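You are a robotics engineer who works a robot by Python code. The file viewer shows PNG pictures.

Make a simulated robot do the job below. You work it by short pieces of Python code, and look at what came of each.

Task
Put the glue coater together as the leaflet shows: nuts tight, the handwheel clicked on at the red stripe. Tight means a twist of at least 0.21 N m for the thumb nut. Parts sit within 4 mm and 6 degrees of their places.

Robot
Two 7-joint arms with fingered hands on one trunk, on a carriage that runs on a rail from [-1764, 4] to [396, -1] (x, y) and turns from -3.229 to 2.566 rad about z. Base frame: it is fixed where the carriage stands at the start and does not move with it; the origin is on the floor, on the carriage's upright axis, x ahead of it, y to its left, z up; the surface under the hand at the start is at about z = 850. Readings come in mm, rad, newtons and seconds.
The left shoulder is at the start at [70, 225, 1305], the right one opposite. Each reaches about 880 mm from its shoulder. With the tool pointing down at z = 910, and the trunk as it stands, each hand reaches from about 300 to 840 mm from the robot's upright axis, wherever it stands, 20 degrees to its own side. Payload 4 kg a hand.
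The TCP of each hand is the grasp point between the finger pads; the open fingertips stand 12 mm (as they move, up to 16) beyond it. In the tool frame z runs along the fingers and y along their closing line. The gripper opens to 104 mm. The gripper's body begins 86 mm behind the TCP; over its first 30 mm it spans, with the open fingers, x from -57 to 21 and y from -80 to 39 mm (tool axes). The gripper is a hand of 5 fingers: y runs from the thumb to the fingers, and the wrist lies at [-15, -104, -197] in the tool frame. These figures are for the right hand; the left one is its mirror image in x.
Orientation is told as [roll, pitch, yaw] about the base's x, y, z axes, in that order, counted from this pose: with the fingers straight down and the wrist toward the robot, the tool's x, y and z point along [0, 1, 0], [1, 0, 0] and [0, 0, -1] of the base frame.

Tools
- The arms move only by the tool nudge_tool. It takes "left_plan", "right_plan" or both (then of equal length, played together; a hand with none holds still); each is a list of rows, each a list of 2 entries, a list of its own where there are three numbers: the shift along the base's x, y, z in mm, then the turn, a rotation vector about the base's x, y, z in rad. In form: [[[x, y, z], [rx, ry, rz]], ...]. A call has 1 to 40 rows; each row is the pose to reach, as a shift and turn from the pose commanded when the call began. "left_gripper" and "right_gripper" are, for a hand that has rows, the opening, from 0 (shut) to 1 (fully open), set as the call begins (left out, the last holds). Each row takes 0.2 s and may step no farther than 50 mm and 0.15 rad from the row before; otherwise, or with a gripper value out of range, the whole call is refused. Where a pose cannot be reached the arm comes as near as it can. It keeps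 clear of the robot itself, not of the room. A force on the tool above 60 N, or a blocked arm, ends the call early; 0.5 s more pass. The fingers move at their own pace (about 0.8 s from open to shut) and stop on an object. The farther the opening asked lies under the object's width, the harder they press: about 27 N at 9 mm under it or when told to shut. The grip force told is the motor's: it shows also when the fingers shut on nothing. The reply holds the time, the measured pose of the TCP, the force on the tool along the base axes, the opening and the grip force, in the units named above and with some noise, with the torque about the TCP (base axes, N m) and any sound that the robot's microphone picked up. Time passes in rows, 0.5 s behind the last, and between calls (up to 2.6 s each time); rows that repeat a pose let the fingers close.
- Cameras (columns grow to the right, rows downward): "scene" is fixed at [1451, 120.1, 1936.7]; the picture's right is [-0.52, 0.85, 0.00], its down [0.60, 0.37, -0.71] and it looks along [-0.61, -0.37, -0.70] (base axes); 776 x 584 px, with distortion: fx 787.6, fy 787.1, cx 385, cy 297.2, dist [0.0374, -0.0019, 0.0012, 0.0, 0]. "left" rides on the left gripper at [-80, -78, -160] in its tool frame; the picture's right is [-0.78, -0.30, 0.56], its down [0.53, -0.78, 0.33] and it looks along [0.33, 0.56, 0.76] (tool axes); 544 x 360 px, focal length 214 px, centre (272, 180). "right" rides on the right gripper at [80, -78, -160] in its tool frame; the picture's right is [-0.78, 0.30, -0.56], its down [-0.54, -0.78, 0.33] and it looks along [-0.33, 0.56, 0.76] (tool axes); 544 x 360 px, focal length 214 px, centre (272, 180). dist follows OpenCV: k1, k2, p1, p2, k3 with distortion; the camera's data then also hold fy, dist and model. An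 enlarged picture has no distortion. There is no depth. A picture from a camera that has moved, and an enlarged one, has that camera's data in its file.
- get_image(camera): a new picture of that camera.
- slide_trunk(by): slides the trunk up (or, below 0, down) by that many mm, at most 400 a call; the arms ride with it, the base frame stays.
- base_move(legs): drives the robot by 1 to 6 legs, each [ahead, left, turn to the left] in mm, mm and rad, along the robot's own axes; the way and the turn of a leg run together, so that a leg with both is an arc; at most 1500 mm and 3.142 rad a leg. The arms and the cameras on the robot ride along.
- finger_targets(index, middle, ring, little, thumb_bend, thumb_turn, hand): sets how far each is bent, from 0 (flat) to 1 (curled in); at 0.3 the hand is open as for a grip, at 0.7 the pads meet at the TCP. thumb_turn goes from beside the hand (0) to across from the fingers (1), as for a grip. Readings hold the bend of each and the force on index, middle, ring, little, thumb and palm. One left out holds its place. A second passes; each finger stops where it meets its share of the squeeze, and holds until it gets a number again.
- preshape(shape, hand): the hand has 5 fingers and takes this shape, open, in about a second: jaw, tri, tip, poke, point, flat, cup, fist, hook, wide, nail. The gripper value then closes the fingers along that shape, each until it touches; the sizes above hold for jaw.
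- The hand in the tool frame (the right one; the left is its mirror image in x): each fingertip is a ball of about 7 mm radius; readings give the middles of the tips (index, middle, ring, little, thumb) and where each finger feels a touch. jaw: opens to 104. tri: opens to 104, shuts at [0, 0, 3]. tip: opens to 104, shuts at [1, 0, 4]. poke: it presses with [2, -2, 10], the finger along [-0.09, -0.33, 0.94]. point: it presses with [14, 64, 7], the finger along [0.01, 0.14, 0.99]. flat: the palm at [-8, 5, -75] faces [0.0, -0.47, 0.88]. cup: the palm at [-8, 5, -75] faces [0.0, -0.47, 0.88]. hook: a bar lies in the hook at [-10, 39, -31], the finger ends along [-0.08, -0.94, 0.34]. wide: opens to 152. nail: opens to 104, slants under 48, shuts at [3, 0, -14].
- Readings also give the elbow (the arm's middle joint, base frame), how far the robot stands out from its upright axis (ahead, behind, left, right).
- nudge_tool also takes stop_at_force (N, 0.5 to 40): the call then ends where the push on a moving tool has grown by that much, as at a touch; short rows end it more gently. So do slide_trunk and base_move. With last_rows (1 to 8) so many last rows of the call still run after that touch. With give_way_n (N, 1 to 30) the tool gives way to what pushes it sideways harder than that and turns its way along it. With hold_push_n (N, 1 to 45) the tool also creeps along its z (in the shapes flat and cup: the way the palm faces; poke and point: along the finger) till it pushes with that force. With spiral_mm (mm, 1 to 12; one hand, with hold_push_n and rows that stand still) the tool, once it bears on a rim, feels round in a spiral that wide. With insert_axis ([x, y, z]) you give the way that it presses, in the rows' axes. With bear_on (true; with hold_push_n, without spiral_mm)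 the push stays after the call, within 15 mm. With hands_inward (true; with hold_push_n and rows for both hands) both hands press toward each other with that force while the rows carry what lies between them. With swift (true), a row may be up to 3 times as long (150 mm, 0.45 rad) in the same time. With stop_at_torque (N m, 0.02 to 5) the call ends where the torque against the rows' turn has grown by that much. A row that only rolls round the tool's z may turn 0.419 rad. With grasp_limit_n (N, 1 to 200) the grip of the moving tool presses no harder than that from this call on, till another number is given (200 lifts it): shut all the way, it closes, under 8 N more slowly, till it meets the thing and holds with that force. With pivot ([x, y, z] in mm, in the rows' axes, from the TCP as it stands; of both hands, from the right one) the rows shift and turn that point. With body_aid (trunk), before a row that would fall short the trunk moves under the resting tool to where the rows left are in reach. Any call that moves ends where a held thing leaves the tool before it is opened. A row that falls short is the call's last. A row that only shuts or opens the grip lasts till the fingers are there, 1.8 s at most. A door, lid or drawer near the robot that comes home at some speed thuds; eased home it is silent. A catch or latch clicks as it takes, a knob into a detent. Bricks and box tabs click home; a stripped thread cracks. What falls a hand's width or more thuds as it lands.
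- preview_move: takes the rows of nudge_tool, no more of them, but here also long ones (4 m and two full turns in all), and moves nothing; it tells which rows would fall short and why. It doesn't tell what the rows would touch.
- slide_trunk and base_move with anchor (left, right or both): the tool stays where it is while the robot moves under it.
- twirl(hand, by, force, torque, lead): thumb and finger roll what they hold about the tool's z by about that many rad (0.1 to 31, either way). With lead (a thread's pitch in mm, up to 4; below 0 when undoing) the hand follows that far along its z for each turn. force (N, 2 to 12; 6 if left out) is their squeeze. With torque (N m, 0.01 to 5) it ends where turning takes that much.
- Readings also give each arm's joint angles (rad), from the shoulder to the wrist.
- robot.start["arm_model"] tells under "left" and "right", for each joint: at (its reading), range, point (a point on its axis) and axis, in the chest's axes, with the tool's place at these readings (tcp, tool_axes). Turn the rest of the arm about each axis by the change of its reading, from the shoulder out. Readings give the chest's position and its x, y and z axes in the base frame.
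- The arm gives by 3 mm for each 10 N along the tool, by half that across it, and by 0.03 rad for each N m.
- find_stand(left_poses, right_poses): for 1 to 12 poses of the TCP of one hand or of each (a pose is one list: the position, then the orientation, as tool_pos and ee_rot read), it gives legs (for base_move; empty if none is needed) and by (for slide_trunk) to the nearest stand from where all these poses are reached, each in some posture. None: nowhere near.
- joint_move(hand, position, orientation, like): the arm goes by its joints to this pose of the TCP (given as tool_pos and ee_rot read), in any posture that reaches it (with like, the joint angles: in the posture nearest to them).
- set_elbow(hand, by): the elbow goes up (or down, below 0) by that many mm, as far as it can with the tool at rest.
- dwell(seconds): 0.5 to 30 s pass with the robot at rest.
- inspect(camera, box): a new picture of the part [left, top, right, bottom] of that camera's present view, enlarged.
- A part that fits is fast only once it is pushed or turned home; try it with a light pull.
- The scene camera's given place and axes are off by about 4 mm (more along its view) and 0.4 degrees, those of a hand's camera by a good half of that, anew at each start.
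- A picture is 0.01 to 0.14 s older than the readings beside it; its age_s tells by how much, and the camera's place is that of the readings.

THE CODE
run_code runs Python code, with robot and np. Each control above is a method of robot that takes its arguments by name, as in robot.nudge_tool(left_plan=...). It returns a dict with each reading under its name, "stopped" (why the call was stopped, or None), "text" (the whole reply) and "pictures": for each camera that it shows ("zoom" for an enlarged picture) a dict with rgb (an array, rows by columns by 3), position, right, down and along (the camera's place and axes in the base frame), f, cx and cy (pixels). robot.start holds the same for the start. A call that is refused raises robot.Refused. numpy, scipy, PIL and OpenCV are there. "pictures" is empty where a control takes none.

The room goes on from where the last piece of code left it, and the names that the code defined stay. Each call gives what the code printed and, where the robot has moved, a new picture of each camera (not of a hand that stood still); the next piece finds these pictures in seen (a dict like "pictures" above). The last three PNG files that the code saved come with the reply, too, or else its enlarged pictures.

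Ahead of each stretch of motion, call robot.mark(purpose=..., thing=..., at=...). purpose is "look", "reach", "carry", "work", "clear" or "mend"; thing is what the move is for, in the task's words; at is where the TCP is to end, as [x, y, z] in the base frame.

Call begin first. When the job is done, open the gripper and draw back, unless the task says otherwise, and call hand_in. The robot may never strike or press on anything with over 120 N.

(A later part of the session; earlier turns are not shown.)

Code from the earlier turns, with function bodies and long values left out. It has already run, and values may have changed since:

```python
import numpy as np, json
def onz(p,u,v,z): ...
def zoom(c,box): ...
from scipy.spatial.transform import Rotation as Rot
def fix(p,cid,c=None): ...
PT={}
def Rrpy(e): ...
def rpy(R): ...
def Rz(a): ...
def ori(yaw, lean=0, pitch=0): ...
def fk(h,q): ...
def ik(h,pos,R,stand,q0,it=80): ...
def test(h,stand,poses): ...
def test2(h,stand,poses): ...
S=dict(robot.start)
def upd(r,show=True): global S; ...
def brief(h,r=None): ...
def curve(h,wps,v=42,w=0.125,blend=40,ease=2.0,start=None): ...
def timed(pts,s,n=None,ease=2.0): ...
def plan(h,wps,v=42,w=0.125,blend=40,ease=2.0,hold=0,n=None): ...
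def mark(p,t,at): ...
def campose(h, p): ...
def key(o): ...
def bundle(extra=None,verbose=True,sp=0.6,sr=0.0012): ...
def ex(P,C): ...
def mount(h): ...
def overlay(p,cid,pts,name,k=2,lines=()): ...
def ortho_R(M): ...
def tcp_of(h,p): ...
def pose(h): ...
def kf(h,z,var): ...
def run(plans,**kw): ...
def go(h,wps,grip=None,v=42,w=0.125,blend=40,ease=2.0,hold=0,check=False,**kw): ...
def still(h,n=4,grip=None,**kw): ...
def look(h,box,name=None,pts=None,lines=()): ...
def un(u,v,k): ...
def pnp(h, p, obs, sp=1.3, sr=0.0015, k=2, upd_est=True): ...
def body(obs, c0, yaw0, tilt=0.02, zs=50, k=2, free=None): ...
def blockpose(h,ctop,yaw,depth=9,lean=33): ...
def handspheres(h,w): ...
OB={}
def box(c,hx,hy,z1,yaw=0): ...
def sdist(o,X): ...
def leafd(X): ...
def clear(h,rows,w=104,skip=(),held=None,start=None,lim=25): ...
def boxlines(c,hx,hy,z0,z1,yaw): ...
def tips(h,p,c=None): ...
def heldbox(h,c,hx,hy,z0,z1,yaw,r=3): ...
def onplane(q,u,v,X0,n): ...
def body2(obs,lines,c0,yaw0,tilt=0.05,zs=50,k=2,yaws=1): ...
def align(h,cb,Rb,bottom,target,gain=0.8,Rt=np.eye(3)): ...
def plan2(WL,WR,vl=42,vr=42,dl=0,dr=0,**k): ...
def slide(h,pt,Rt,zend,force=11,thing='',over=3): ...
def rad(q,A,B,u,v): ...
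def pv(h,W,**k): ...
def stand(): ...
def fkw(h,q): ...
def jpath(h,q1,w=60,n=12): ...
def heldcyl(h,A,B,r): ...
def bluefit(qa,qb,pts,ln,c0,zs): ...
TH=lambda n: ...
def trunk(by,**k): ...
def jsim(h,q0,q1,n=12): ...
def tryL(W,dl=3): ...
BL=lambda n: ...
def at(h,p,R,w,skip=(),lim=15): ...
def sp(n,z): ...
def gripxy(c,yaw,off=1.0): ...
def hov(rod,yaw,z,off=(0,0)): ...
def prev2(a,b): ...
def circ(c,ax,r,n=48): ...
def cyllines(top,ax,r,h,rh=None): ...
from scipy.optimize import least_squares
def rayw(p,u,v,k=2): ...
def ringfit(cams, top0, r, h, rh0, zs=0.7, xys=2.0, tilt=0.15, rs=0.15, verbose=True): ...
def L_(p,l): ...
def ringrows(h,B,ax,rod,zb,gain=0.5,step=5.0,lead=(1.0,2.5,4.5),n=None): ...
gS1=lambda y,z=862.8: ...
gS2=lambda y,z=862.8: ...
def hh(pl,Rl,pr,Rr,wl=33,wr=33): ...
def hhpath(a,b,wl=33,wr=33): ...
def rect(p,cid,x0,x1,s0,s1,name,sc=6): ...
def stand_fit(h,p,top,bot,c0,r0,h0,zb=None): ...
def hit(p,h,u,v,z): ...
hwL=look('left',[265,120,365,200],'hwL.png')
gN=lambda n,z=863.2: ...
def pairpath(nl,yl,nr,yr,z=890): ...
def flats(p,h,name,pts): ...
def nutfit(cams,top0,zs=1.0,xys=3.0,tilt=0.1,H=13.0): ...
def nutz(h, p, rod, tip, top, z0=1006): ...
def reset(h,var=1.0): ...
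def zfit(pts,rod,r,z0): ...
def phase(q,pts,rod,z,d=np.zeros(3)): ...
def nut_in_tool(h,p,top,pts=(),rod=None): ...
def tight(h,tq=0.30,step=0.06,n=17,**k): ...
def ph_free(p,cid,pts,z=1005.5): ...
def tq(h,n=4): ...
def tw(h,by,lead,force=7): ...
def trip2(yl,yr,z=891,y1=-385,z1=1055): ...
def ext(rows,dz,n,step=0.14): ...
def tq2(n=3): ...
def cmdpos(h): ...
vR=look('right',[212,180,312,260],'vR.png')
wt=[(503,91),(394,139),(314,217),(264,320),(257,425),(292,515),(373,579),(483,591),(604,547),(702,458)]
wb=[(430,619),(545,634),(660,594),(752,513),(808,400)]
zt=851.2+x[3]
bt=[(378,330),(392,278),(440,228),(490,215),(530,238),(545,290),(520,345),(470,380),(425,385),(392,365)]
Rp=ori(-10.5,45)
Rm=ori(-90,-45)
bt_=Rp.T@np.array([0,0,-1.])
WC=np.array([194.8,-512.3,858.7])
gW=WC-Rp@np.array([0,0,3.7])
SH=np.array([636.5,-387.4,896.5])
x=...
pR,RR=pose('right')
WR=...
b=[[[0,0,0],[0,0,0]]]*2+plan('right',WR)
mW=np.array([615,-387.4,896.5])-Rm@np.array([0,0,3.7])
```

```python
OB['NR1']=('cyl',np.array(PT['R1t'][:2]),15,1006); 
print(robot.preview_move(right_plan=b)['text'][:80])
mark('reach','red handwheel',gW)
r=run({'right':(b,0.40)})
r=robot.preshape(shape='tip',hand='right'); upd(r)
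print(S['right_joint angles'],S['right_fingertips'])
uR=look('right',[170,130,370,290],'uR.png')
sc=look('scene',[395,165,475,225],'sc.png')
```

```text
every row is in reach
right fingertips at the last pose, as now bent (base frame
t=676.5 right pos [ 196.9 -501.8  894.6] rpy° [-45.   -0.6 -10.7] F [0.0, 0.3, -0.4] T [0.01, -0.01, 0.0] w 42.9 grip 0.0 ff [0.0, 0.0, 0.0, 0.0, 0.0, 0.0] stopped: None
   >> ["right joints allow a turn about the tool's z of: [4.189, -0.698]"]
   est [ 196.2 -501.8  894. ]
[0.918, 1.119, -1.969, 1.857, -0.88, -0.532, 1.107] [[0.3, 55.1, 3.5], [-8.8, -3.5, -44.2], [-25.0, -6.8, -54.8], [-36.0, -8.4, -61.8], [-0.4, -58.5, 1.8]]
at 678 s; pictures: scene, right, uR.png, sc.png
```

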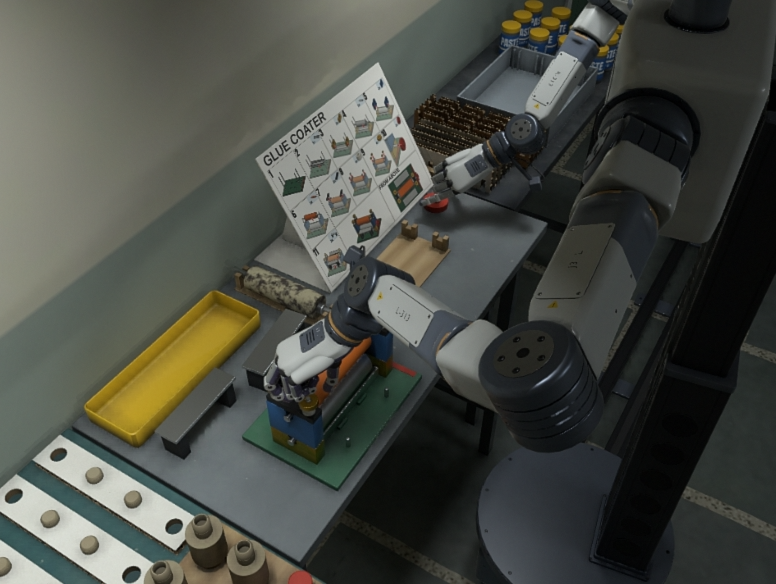

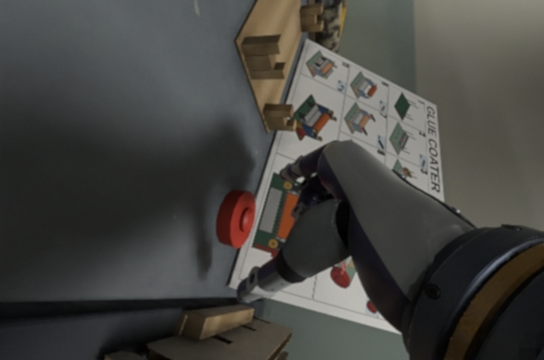

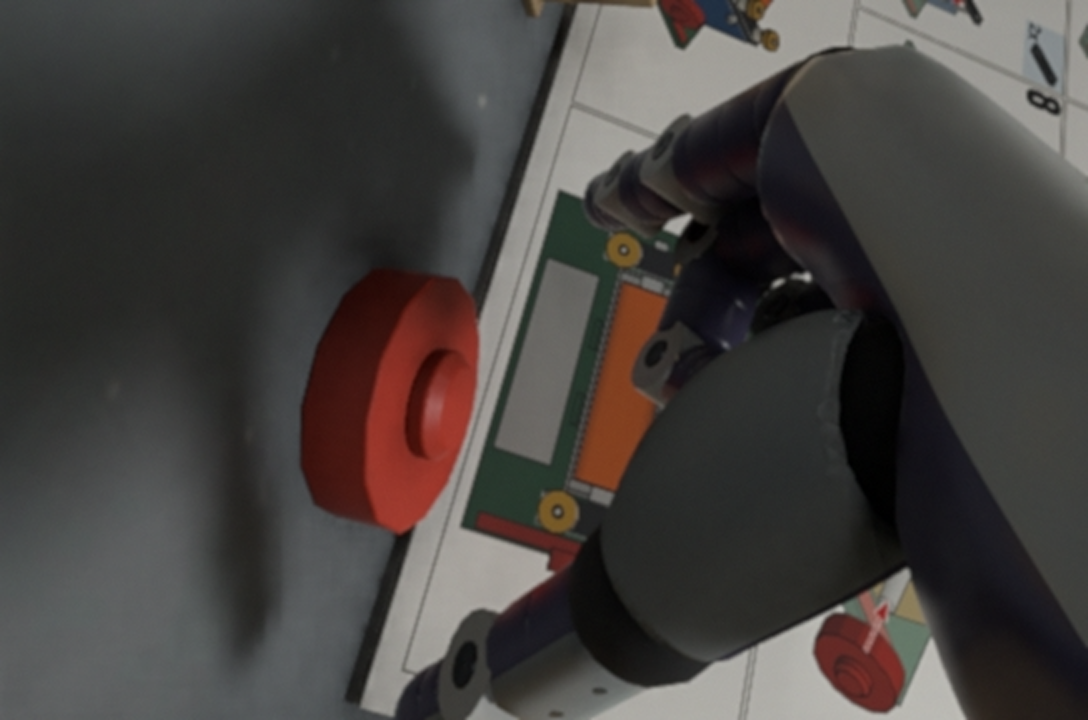

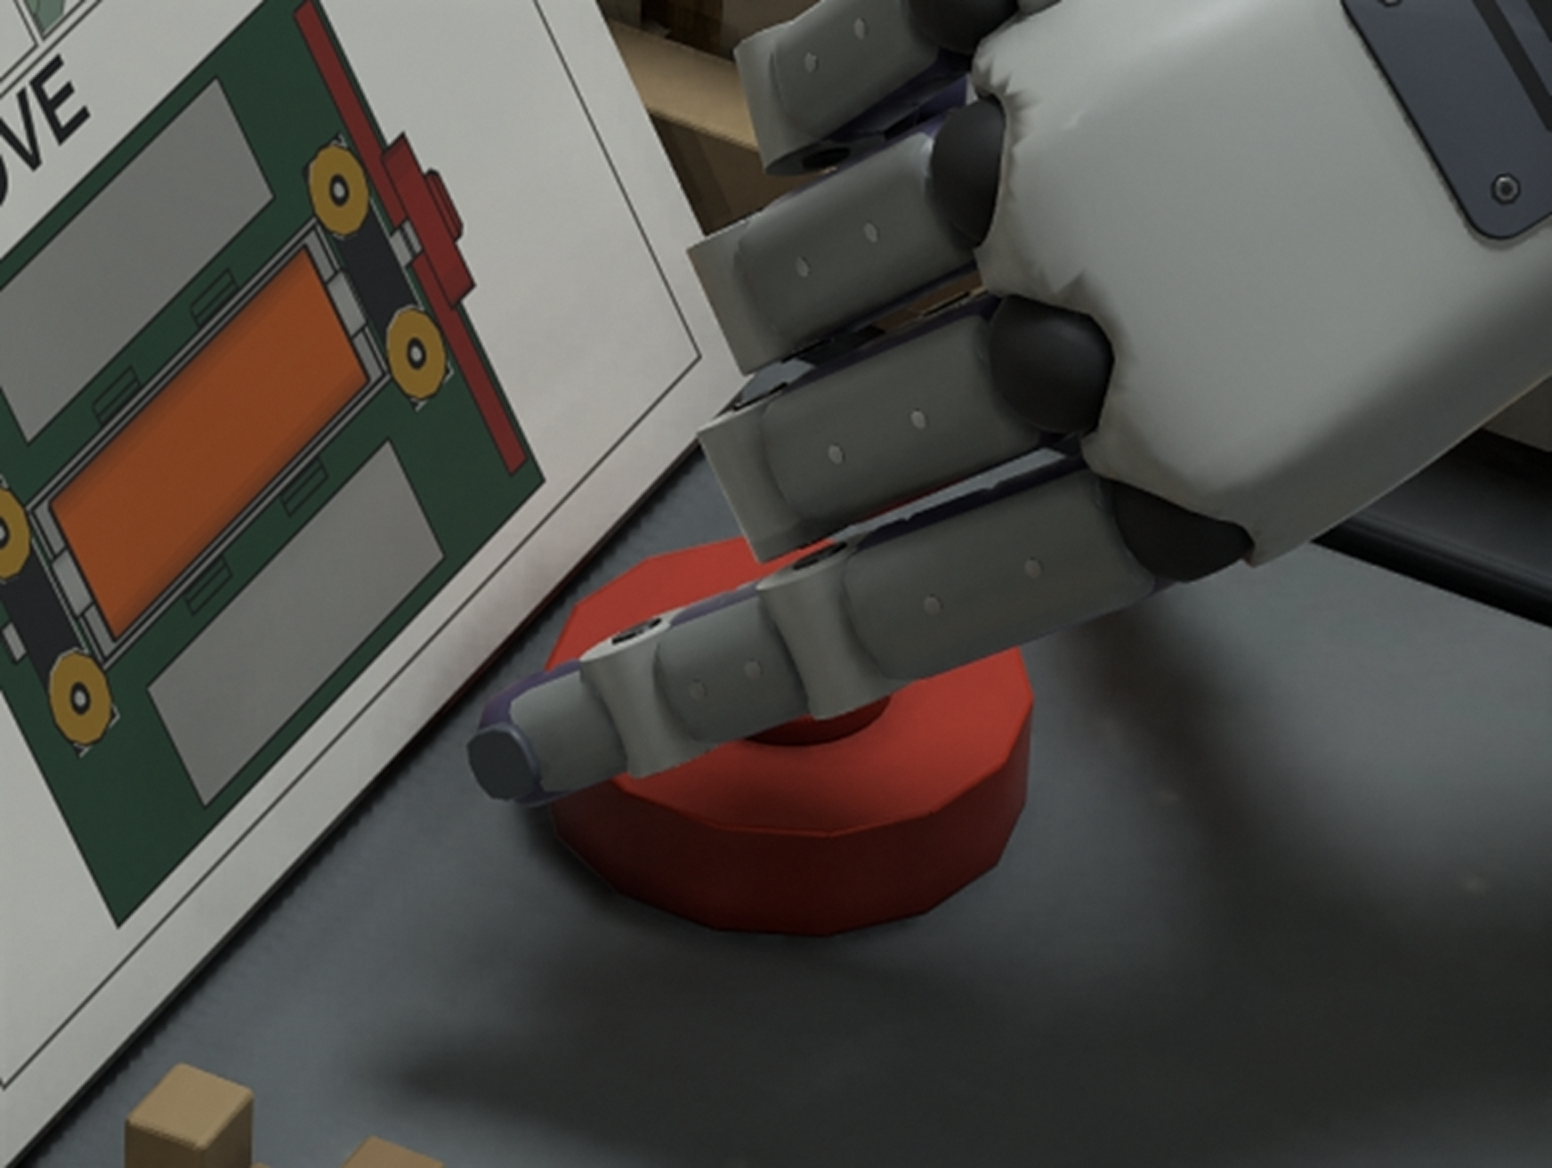

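```python
vR=look('right',[195,180,285,255],'vR.png')
z=zoom('scene',[380,155,440,220]); rect(z,'scene',140,285,5,105,'r1.png',9)
```

```text
at 681 s; pictures: vR.png, r1.png
```

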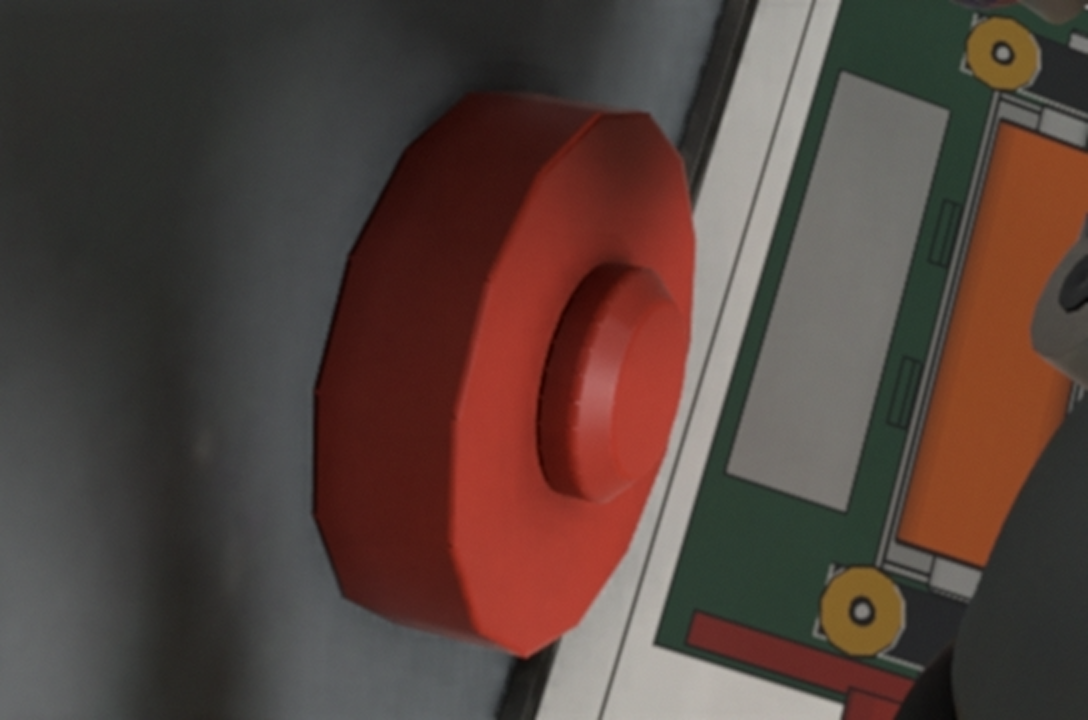

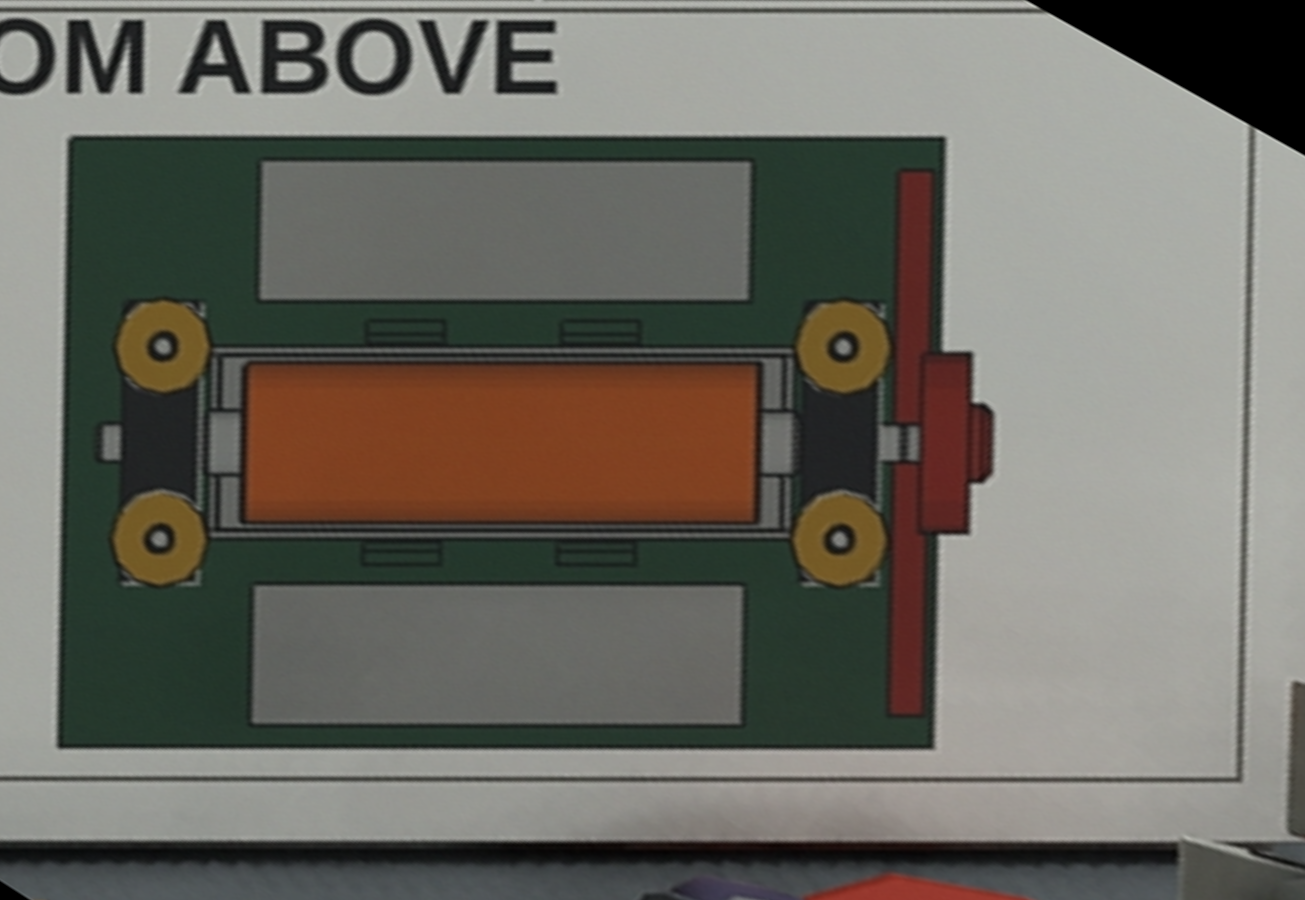

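```python
def wheelfit(h,obsT,obsB,C0,Q0,ps=(3,3,3),rs=(0.1,0.1,1.0),pts=(),free=False,boss=()):
    # wheel frame: z from bore face (z=-7.4) to boss side (z=+7.4); corners at angles k*30deg
    def res(x):
        C=C0+x[:3]; Q=Q0@Rot.from_rotvec(x[3:6]).as_matrix(); r=28+x[6]; hh_=7.4+x[7]
        d=x[8:14]; Qc=Rot.from_rotvec(d[3:]).as_matrix()
        an=np.arange(12)*np.pi/6; ring=np.c_[r*np.cos(an),r*np.sin(an),np.zeros(12)]
        out=list(x[:3]/ps)+list(x[3:6]/rs)+[x[6]/(0.5 if free else 0.08),x[7]/(0.5 if free else 0.08)]+list(d[:3]/(1.0 if len(pts) else 0.01))+list(d[3:]/(0.002 if len(pts) else 1e-5))
        def RW(p,u,v):
            o,e=rayw(fix(p,h),u,v); return o+d[:3],Qc@e
        for ob,zz in [(obsT,hh_),(obsB,-hh_)]:
            CC=C+(ring+[0,0,zz])@Q.T
            for p,u,v in ob:
                o,e=RW(p,u,v); W=CC-o; W=W-np.outer(W@e,e); j=np.linalg.norm(W,axis=1).argmin(); out+=list(W[j]/0.3)
        for p,nm,u,v in pts:
            X=np.array(PT[nm] if isinstance(nm,str) else nm); o,e=RW(p,u,v); w=X-o; w=w-(w@e)*e; out+=list(w/0.3)
        return np.array(out)
    s=least_squares(res,np.zeros(14),x_scale=np.r_[1,1,1,.05,.05,.05,.1,.1,1,1,1,.002,.002,.002],loss='soft_l1',f_scale=2)
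    x=s.x; C=C0+x[:3]; Q=Q0@Rot.from_rotvec(x[3:6]).as_matrix(); cov=np.linalg.inv(s.jac.T@s.jac)
    print('C',np.round(C,2),'axis',np.round(Q[:,2],3),'rot°',np.round(np.degrees(x[3:6]),1),'r',round(28+x[6],2),'t',round(2*(7.4+x[7]),2),'sd',np.round(np.sqrt(np.diag(cov))[:5],2),'rms',round(np.sqrt(np.mean(s.fun**2)),2),'max',round(abs(s.fun).max(),1),'cam',np.round(x[8:11],1))
    return C,Q,x[8:14]
Q0=Rot.from_euler('z',4.5,degrees=True).as_matrix()
oT=L_(vR,[(603,113),(651,114),(682,157),(581,624),(527,657),(477,635),(451,546),(456,413),(487,281),(538,176)]); oB=L_(vR,[(472,93),(405,148),(350,256),(317,389),(312,513),(341,597)])
C,Q,_=wheelfit('right',oT,oB,np.array([194.8,-512.3,858.5]),Q0,ps=(3,3,1.5),rs=(0.005,0.005,0.1),free=True)
t,Rr=tcp_of('right',vR); print(t,pose('right')[0],'rel',C-t, 'expected', np.array([194.8,-512.3,858.5])-pose('right')[0])
```

```text
C [ 193.93 -508.29  859.1 ] axis [-0.    -0.003  1.   ] rot° [ 0.2 -0.  -6.5] r 25.78 t 14.64 sd [0.59 2.38 1.14 0.   0.  ] rms 3.38 max 11.9 cam [ 0. -0. -0.]
[ 197.48  -501.394  895.201] [ 196.201 -501.769  894.047] rel [ -3.546  -6.899 -36.098] expected [ -1.401 -10.531 -35.547]
at 681 s; pictures: none, as the robot has not moved
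```

```python
Y=np.array([hit(hwL,'left',u,v,865.4) for u,v in wt]); an=np.degrees(np.arctan2(*(Y[:,:2]-[193.77,-510.61])[:,[1,0]].T)); print(np.round(an,1),np.round(np.diff(np.unwrap(np.radians(an)))*57.3,1))
```

```text
[-141.9 -115.1  -90.6  -64.4  -38.3  -12.7   14.    39.4   65.2   89.9] [26.8 24.5 26.2 26.1 25.5 26.8 25.4 25.8 24.7]
at 681 s; pictures: none, as the robot has not moved
```

```python
src=None
def wheelfit(h,obsT,obsB,C0,Q0,ps=(3,3,3),rs=(0.1,0.1,0.3),pts=(),free=False):
    def res(x):
        C=C0+x[:3]; Q=Q0@Rot.from_rotvec(x[3:6]).as_matrix(); r=28+x[6]; hh_=7.4+x[7]
        d=x[8:14]; Qc=Rot.from_rotvec(d[3:]).as_matrix()
        an=np.arange(14)*np.pi/7; ring=np.c_[r*np.cos(an),r*np.sin(an),np.zeros(14)]
        out=list(x[:3]/ps)+list(x[3:6]/rs)+[x[6]/(0.5 if free else 0.08),x[7]/(0.5 if free else 0.08)]+list(d[:3]/(1.0 if len(pts) else 0.01))+list(d[3:]/(0.002 if len(pts) else 1e-5))
        def RW(p,u,v):
            o,e=rayw(fix(p,h),u,v); return o+d[:3],Qc@e
        for ob,zz in [(obsT,hh_),(obsB,-hh_)]:
            CC=C+(ring+[0,0,zz])@Q.T
            for p,u,v in ob:
                o,e=RW(p,u,v); W=CC-o; W=W-np.outer(W@e,e); j=np.linalg.norm(W,axis=1).argmin(); out+=list(W[j]/0.3)
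        for p,nm,u,v in pts:
            X=np.array(PT[nm] if isinstance(nm,str) else nm); o,e=RW(p,u,v); w=X-o; w=w-(w@e)*e; out+=list(w/0.3)
        return np.array(out)
    s=least_squares(res,np.zeros(14),x_scale=np.r_[1,1,1,.05,.05,.05,.1,.1,1,1,1,.002,.002,.002],loss='soft_l1',f_scale=2)
    x=s.x; C=C0+x[:3]; Q=Q0@Rot.from_rotvec(x[3:6]).as_matrix(); cov=np.linalg.inv(s.jac.T@s.jac)
    print('C',np.round(C,2),'axis',np.round(Q[:,2],3),'rot°',np.round(np.degrees(x[3:6]),1),'r',round(28+x[6],2),'t',round(2*(7.4+x[7]),2),'sd',np.round(np.sqrt(np.diag(cov))[:5],2),'rms',round(np.sqrt(np.mean(s.fun**2)),2),'max',round(abs(s.fun).max(),1),'cam',np.round(x[8:11],1))
    return C,Q,x[8:14]
Q0=Rot.from_euler('z',13.2,degrees=True).as_matrix()
C,Q,_=wheelfit('right',oT,oB,np.array([194.8,-512.3,858.5]),Q0,ps=(3,3,1.5),rs=(0.005,0.005,0.1),free=True)
print('rel',C-t)
C,Q,_=wheelfit('right',oT,oB,np.array([194.8,-512.3,858.5]),Q0,ps=(3,3,1.5),rs=(0.005,0.005,0.1))
print('rel',C-t, 'expected', np.array([194.8,-512.3,858.5])-pose('right')[0])
for y in (0.4,-3):
    Rp=ori(y,45); gW=WC-Rp@np.array([0,0,3.7]); at('right',gW,Rp,68,skip=('W','Wb'),lim=22)
```

```text
C [ 194.78 -512.41  859.07] axis [-0.001  0.005  1.   ] rot° [-0.3 -0.  -0.4] r 28.07 t 14.65 sd [0.44 1.84 0.86 0.   0.  ] rms 0.53 max 1.7 cam [ 0.  0. -0.]
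rel [ -2.702 -11.017 -36.134]
C [ 194.72 -512.16  859.16] axis [-0.001  0.004  1.   ] rot° [-0.3 -0.  -0.4] r 28.01 t 14.73 sd [0.21 0.8  0.39 0.   0.  ] rms 0.53 max 1.7 cam [ 0. -0. -0.]
rel [ -2.761 -10.766 -36.036] expected [ -1.401 -10.531 -35.547]
clearance {'card': (21.7, 'row0.0', (0, -55, -100)), 'cardstand': (19.4, 'row0.0', (0, -46, -22)), 'leaf': (18.0, 'row1.0', (-10, 41, 4))}
clearance {'cardstand': (20.5, 'row0.0', (0, -46, -22)), 'leaf': (15.9, 'row0.0', (-10, 41, 4))}
at 681 s; pictures: none, as the robot has not moved
```

```python
p,R=pose('right'); Cw=p+np.array([-2.4,-10.7,-35.9]); Rp=ori(0.2,45)
gW=Cw+[0,0,0.9]-Rp@np.array([0,0,3.5]); print(Cw,gW)
b=plan('right',[(gW+[0,1.5,14],Rp,8),(gW,Rp)],v=8,n=7); print(robot.preview_move(right_plan=b)['text'][:30])
mark('reach','red handwheel',gW)
r=run({'right':(b,0.66)},stop_at_force=4)
print(S['right_fingertips'],S['right_finger forces'])
vR=look('right',[215,170,325,270],'vR.png')
sc=look('scene',[405,175,465,220],'sc.png')
```

```text
[ 193.801 -512.469  858.147] [ 193.792 -509.994  861.522]
every row is in reach
right fi
t=684.7 right pos [ 193.8 -509.9  862.2] rpy° [-44.8   0.    0.2] F [0.0, -0.6, 0.3] T [-0.01, 0.01, -0.01] w 71.4 grip 0.1 ff [0.1, 0.0, 0.0, 0.0, 0.1, 0.1] stopped: None
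   >> ["right joints allow a turn about the tool's z of: [4.538, -0.698]"]
   est [ 193.8 -509.9  861.9]
[[0.3, 40.7, 5.2], [-8.0, -4.0, -47.2], [-25.0, -6.8, -54.8], [-36.3, -8.4, -61.0], [-0.4, -41.9, 3.0]] [0.1, 0.0, 0.0, 0.0, 0.1, 0.1]
at 685 s; pictures: scene, right, vR.png, sc.png
```

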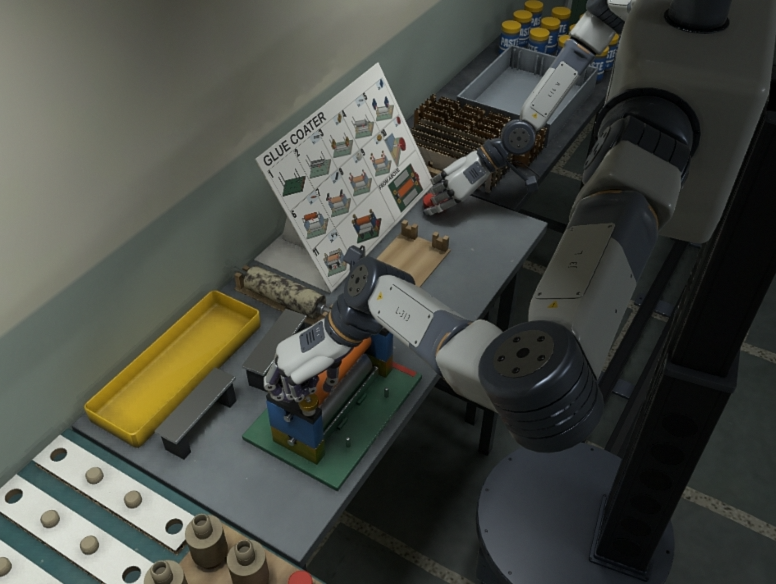

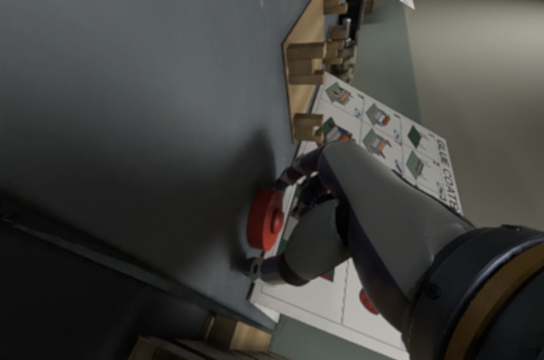

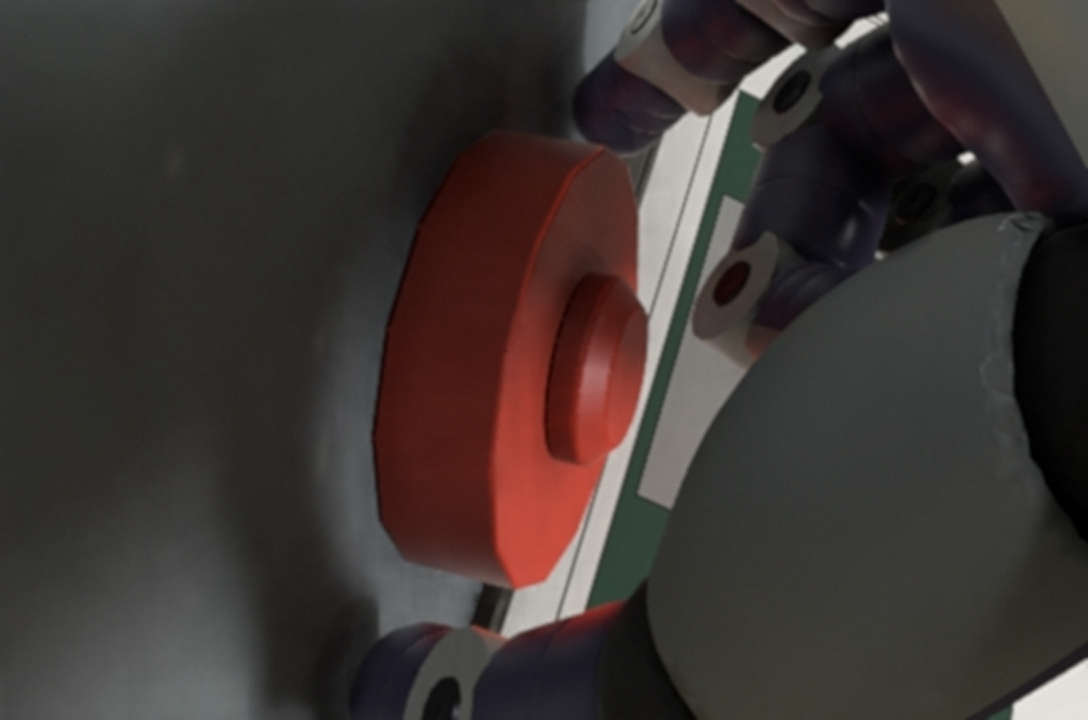

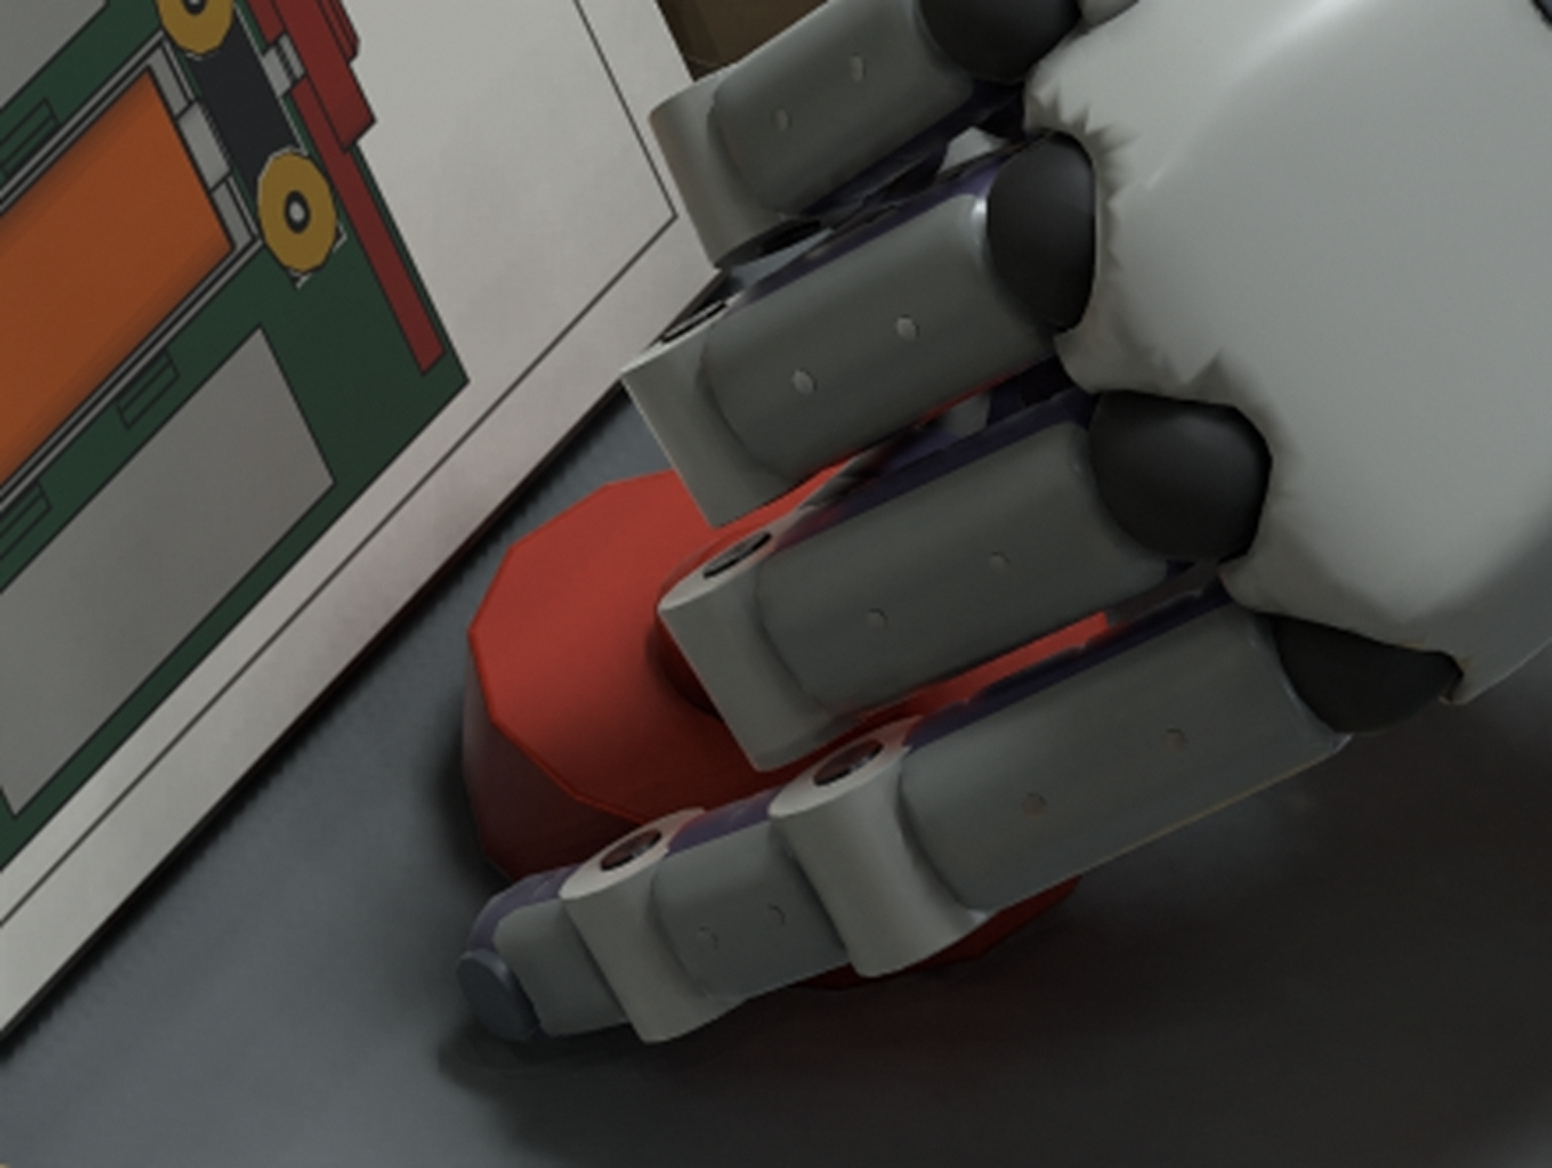

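```python
oT=L_(vR,[(602,147),(571,169),(535,243),(504,347),(491,456),(496,547),(514,589),(547,580),(628,162)]); oB=L_(vR,[(494,131),(459,153),(419,222),(388,327),(373,435),(380,522),(404,560)])
C,Q,_=wheelfit('right',oT,oB,np.array([194.8,-512.3,858.5]),Q0,ps=(3,3,1.5),rs=(0.005,0.005,0.1))
t,Rr=tcp_of('right',vR); print(t,'rel',C-t,'tool',(C-t)@Rr)
ft=np.array(S['right_fingertips'])[[0,4]]; print('tips rel wheel',np.round(t+ft@Rr.T-C,1))
```

```text
C [ 194.61 -512.39  859.51] axis [0.004 0.005 1.   ] rot° [-0.2  0.3 -1. ] r 28.02 t 14.63 sd [0.36 0.74 0.28 0.   0.  ] rms 0.55 max 1.3 cam [ 0.  0. -0.]
[ 194.235 -509.292  863.991] rel [ 0.378 -3.097 -4.483] tool [0.969 0.358 5.364]
tips rel wheel [[ 40.3  -0.1   0.6]
 [-42.3   0.5   2.6]]
at 685 s; pictures: none, as the robot has not moved
```

```python
z=[[[0.6,-0.2,-1.0],[0,0,0]]]*6
mark('reach','red handwheel',pose('right')[0]+z[0][0])
r=run({'right':(z,0.0)},grasp_limit_n=20)
print(S['right_fingertips'],S['right_finger forces'],S.get('right_touch'))
vR=look('right',[215,170,325,270],'vR.png')
pR,RR=pose('right')
for k in ['W','Wb']: OB.pop(k,None)
Rm=Rot.from_euler('x',-15,degrees=True).as_matrix()@ori(-90,-45)
ctool=np.array([0.5,-0.5,4.3])
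mW=np.array([620,-387.4,896.5])-Rm@ctool
WR=[(pR+[0,10,45],Rp,18),(np.array([380,-415,965.]),ori(-48,2)),(np.array([570,-385,965.]),Rm),(mW+[-4,0,22],Rm,12),(mW,Rm)]
b=plan('right',WR,ease=3); print(len(b),robot.preview_move(right_plan=b+[[[b[-1][0][0]+30,b[-1][0][1],b[-1][0][2]],b[-1][1]]])['text'][:300])
clear('right',b,w=54,skip=('table','NR1','NR2'),lim=25,held=np.array([np.r_[ctool+28*np.array([np.cos(t_)*0.707,np.sin(t_),-np.cos(t_)*0.707]),7.5] for t_ in np.linspace(0,6.28,12)]))
print([hh(*pose('left'),pR+x[0],Rot.from_rotvec(x[1]).as_matrix()@RR,42,54)[0] for x in b[-6:]])
```

```text
t=686.4 right pos [ 194.5 -509.4  861.1] rpy° [-44.8   0.    0.2] F [-0.2, -0.4, 0.4] T [0.01, 0.01, -0.02] w 46.8 grip 19.8 ff [17.8, 0.0, 0.0, 0.0, 18.5, 0.0] stopped: None
   >> ["right joints allow a turn about the tool's z of: [4.538, -0.698]"]
   est [ 194.4 -509.9  860.9]
[[0.0, 31.5, 4.0], [-7.7, -2.9, -54.1], [-25.1, -7.0, -62.5], [-36.0, -7.0, -66.8], [0.2, -32.9, 3.6]] [17.8, 0.0, 0.0, 0.0, 18.5, 0.0] [[0.8, 25.6, 3.0], None, None, None, [-1.6, -28.0, 4.3]]
23 every row is in reach
right fingertips at the last pose, as now bent (base frame): [[648.0, -418.0, 904.0], [602.0, -376.0, 930.0], [584.0, -374.0, 923.0], [573.0, -375.0, 919.0], [648.0, -356.0, 889.0]]
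clearance {'base': (17.5, 'row23.0', 'held'), 'cradle+': (11.7, 'row23.0', (-42, 12, -50)), 'cradle-': (24.8, 'row6.0', (7, 34, 4)), 'card': (21.6, 'row0.0', (0, -55, -100)), 'shaft': (8.5, 'row23.0', 'held'), 'cardstand': (23.2, 'row0.0', (0, -55, -60)), 'leaf': (-3.0, 'row0.0', 'held')}
[np.float64(267.9), np.float64(256.1), np.float64(238.5), np.float64(227.8), np.float64(231.3), np.float64(234.1)]
at 686 s; pictures: scene, right, vR.png
```

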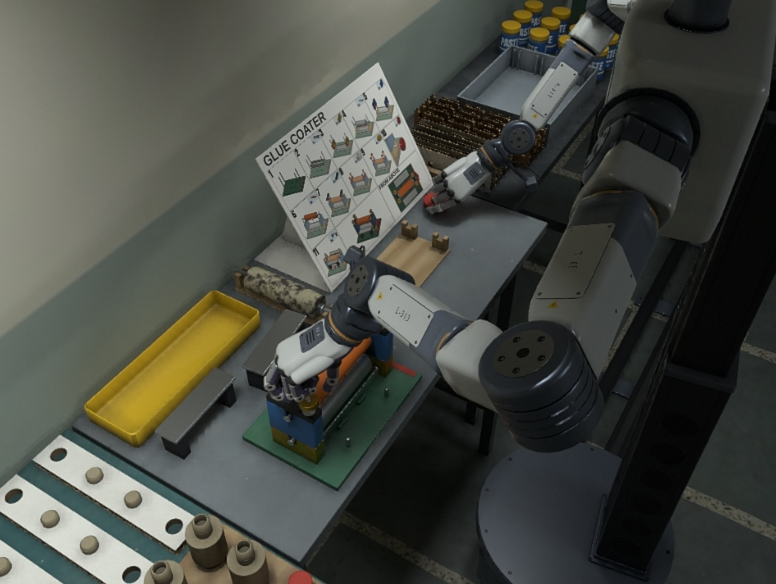

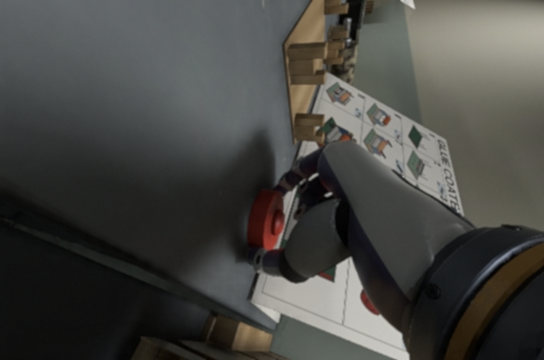

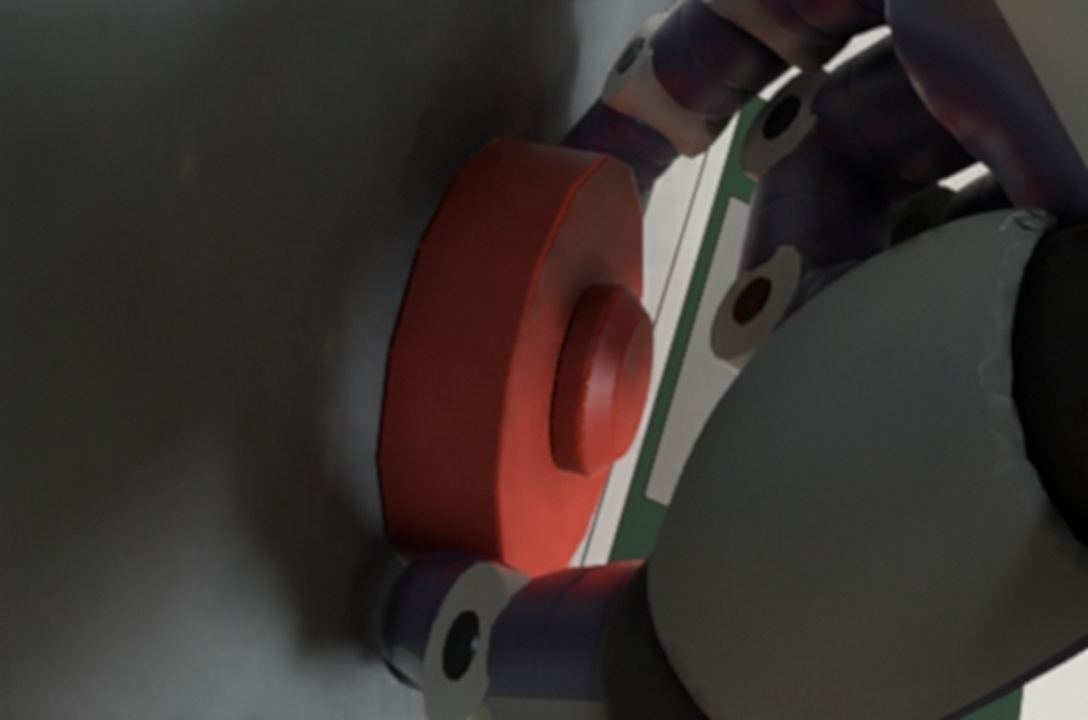

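```python
mark('carry','red handwheel',mW)
r=run({'right':(b,None)})
print(S['right_joint angles'],S['right_fingertips'],S['right_finger forces'])
vR=look('right',[205,170,315,270],'vR.png')
uR=look('right',[60,90,330,330],'uR.png')
```

```text
t=691.4 right pos [ 616.  -387.3  899.3] rpy° [ 44.5 -15.2 -90. ] F [0.0, 0.5, -1.0] T [0.01, 0.01, 0.0] w 45.6 grip 19.9 ff [17.4, 0.0, 0.0, 0.0, 17.3, 0.0] stopped: None
   >> ["right joints allow a turn about the tool's z of: [1.396, -3.142]"]
   est [ 616.3 -387.3  899.3]
[0.471, 0.213, -1.592, 1.543, -0.752, -0.953, 2.393] [[0.0, 31.5, 4.0], [-7.7, -2.2, -58.6], [-24.5, -5.0, -66.0], [-37.0, -4.8, -71.9], [0.2, -32.9, 3.6]] [17.4, 0.0, 0.0, 0.0, 17.3, 0.0]
at 691 s; pictures: scene, right, vR.png, uR.png
```

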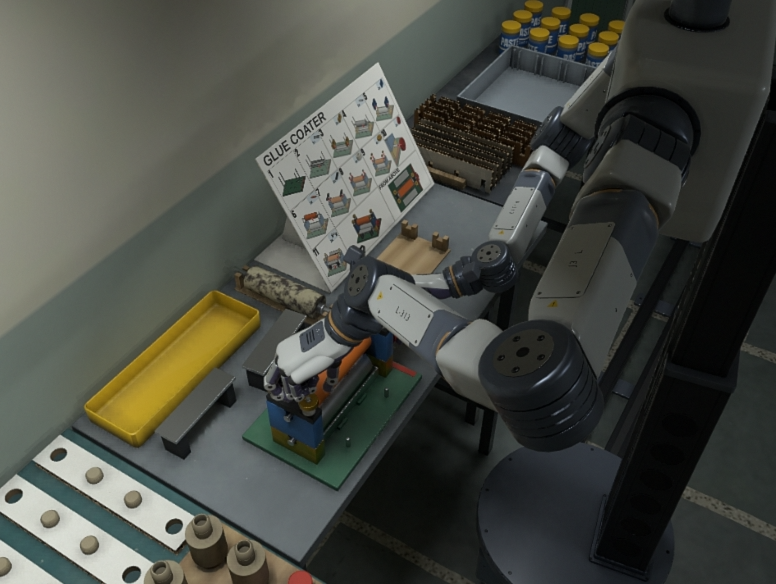

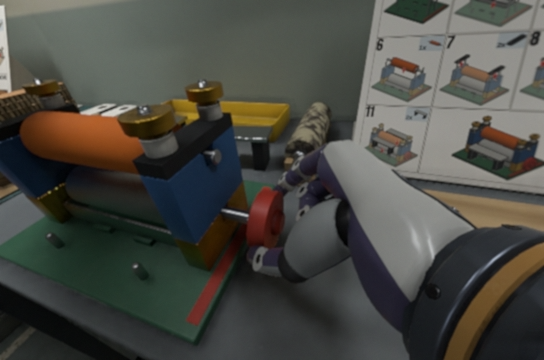

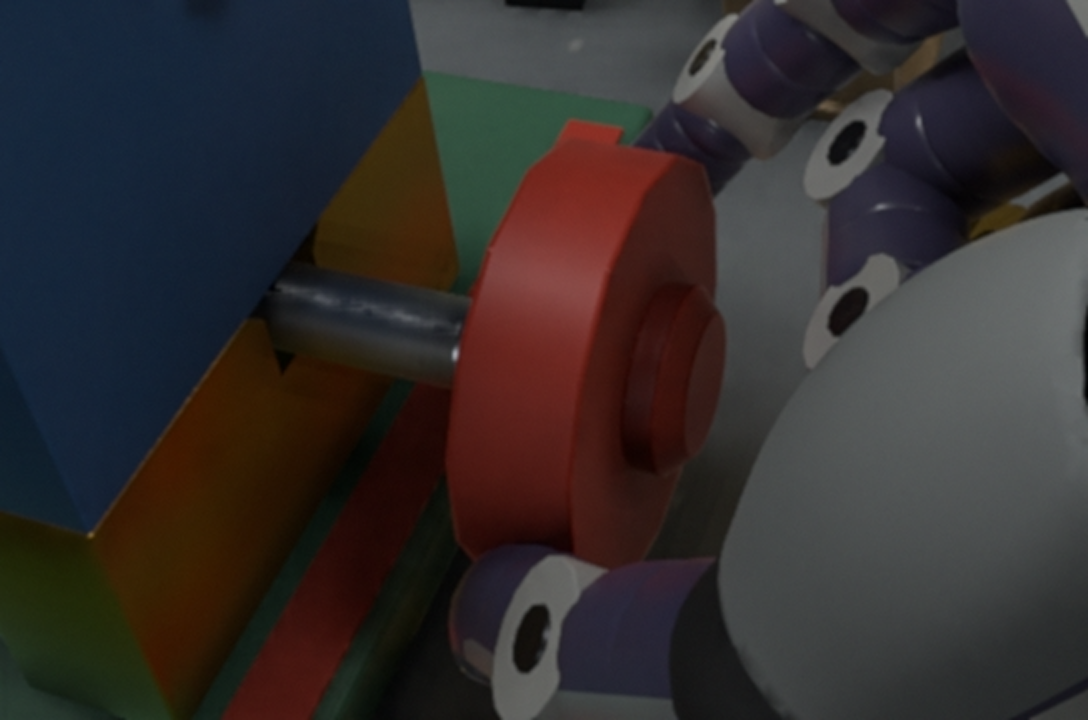

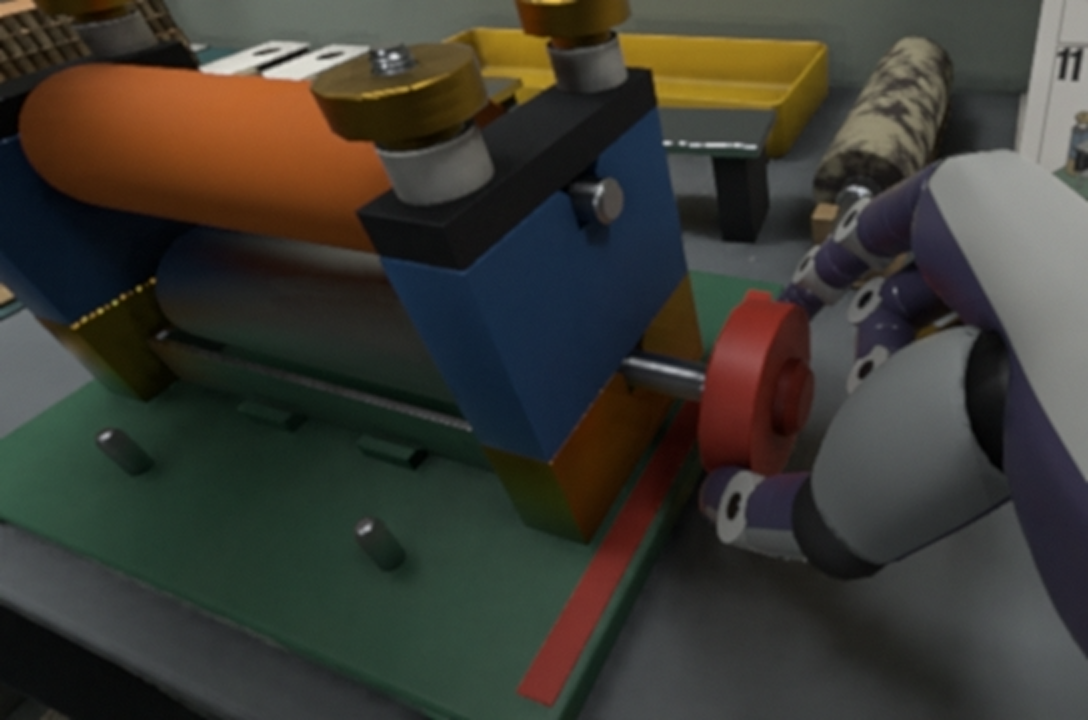

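```python
pR,RR=pose('right')
Qtool=Rp.T@Q; Qm=RR@Qtool; C0=pR+RR@np.array([0.3,-0.6,4.3]); print(C0,Qm[:,2])
oT=L_(vR,[(676,156),(706,167),(645,191),(609,270),(582,382),(571,480)]); oB=L_(vR,[(562,143),(524,175),(489,247),(458,355),(446,460),(455,535)])
pts=[(uR,'D1t',365,525),(uR,'D3t',105,436),(uR,'R1t',388,51)]
C2,Q2,d=wheelfit('right',oT,oB,C0,Qm,ps=(1.5,1.5,1.5),rs=(0.05,0.05,0.1),pts=pts)
Qc=Rot.from_rotvec(d[3:]).as_matrix()
def shaftfit(p,d,edge):
    Qc=Rot.from_rotvec(d[3:]).as_matrix(); out=[]
    for u,v in edge:
        o,e=rayw(fix(p,'right'),u,v); o=o+d[:3]; e=Qc@e; m=np.cross(e,[1,0,0]); m/=np.linalg.norm(m); out.append((m,(SH-o)@m))
    for m,v in out: print('  n',np.round(m,2),round(v,2))
    return out
o_=shaftfit(vR,d,[(310,264),(465,296),(285,352),(448,387)])
m=np.mean([x[0] for x in o_],0); print('shaft centre offset along n',-np.mean([x[1] for x in o_]),' wheel along n',(C2-SH)@m,' along sight',(C2-SH)@np.cross([1,0,0],m),np.cross([1,0,0],m))
t,Rr=tcp_of('right',vR); print(t,d[:3],'tool',(C2-t-d[:3])@Rr)
q=fix(vR,'right'); print('gold corner',onz(q,92/2,537/2,903.9)+d[:3])
```

```text
[ 619.497 -387.42   896.354] [-1.    -0.     0.014]
C [ 619.5  -388.61  896.59] axis [-1.     0.007  0.018] rot° [-0.4 -0.3  4. ] r 27.96 t 15.02 sd [0.56 0.72 0.72 0.01 0.01] rms 0.72 max 2.3 cam [-0.5  0.5  0.3]
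  n [ 0.   -0.75  0.66] -5.95
  n [ 0.   -0.75  0.66] -5.91
  n [ 0.   -0.79  0.61] 6.25
  n [ 0.   -0.79  0.61] 6.05
shaft centre offset along n -0.10889083552583734  wheel along n 0.9939181043461243  along sight 0.701960168744794 [ 0.    -0.635 -0.772]
[ 616.501 -388.358  900.448] [-0.516  0.541  0.264] tool [-0.448 -0.322  5.446]
gold corner [ 662.689 -342.788  904.164]
at 691 s; pictures: none, as the robot has not moved
```

```python
rv=np.cross(Q2[:,2],[-1,0,0])*0.7; sh=np.array([0,1.04,-0.47]); piv=C2-pR; piv=RR@np.array([0,-0.5,4.6])
sh=sh+piv-Rot.from_rotvec(rv).apply(piv)
rows=[[list(map(float,sh*f+[dx,0,0])),list(map(float,rv*f))] for f,dx in [(0.5,1.5),(1,4.5),(1,7.5),(1,10),(1,12.5),(1,15),(1,17.5),(1,20),(1,22.5),(1,25)]]
print(np.round(np.array(rows).reshape(-1,6)[-1],3))
mark('carry','red handwheel',pR+rows[-1][0])
r=run({'right':(rows,None)},stop_at_force=7)
print([l for l in r['text'].split('\n') if not l.startswith(('left_','right_','trunk','robot x','stands','chest'))])
print(S['right_fingertips'],S['right_finger forces'])
vR=look('right',[205,170,315,270],'vR.png')
```

```text
[24.956  1.024 -0.511  0.    -0.013  0.005]
t=694.0 right pos [ 639.4 -386.4  899.9] rpy° [ 45.7 -15.  -90. ] F [-2.3, 0.6, -0.7] T [0.02, 0.01, -0.01] w 38.5 grip 20.3 ff [18.5, 0.0, 0.0, 0.0, 18.8, 0.0] stopped: None
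   >> ["right joints allow a turn about the tool's z of: [1.222, -3.142]"]
   est [ 640.4 -386.3  899.2]
['time: 694.0', "right joints allow a turn about the tool's z of: [1.222, -3.142]"]
[[-1.5, 26.8, 4.2], [-7.7, -2.2, -58.6], [-24.9, -3.9, -66.6], [-37.0, -4.8, -71.9], [0.1, -29.8, 2.0]] [18.5, 0.0, 0.0, 0.0, 18.8, 0.0]
at 694 s; pictures: scene, right, vR.png
```

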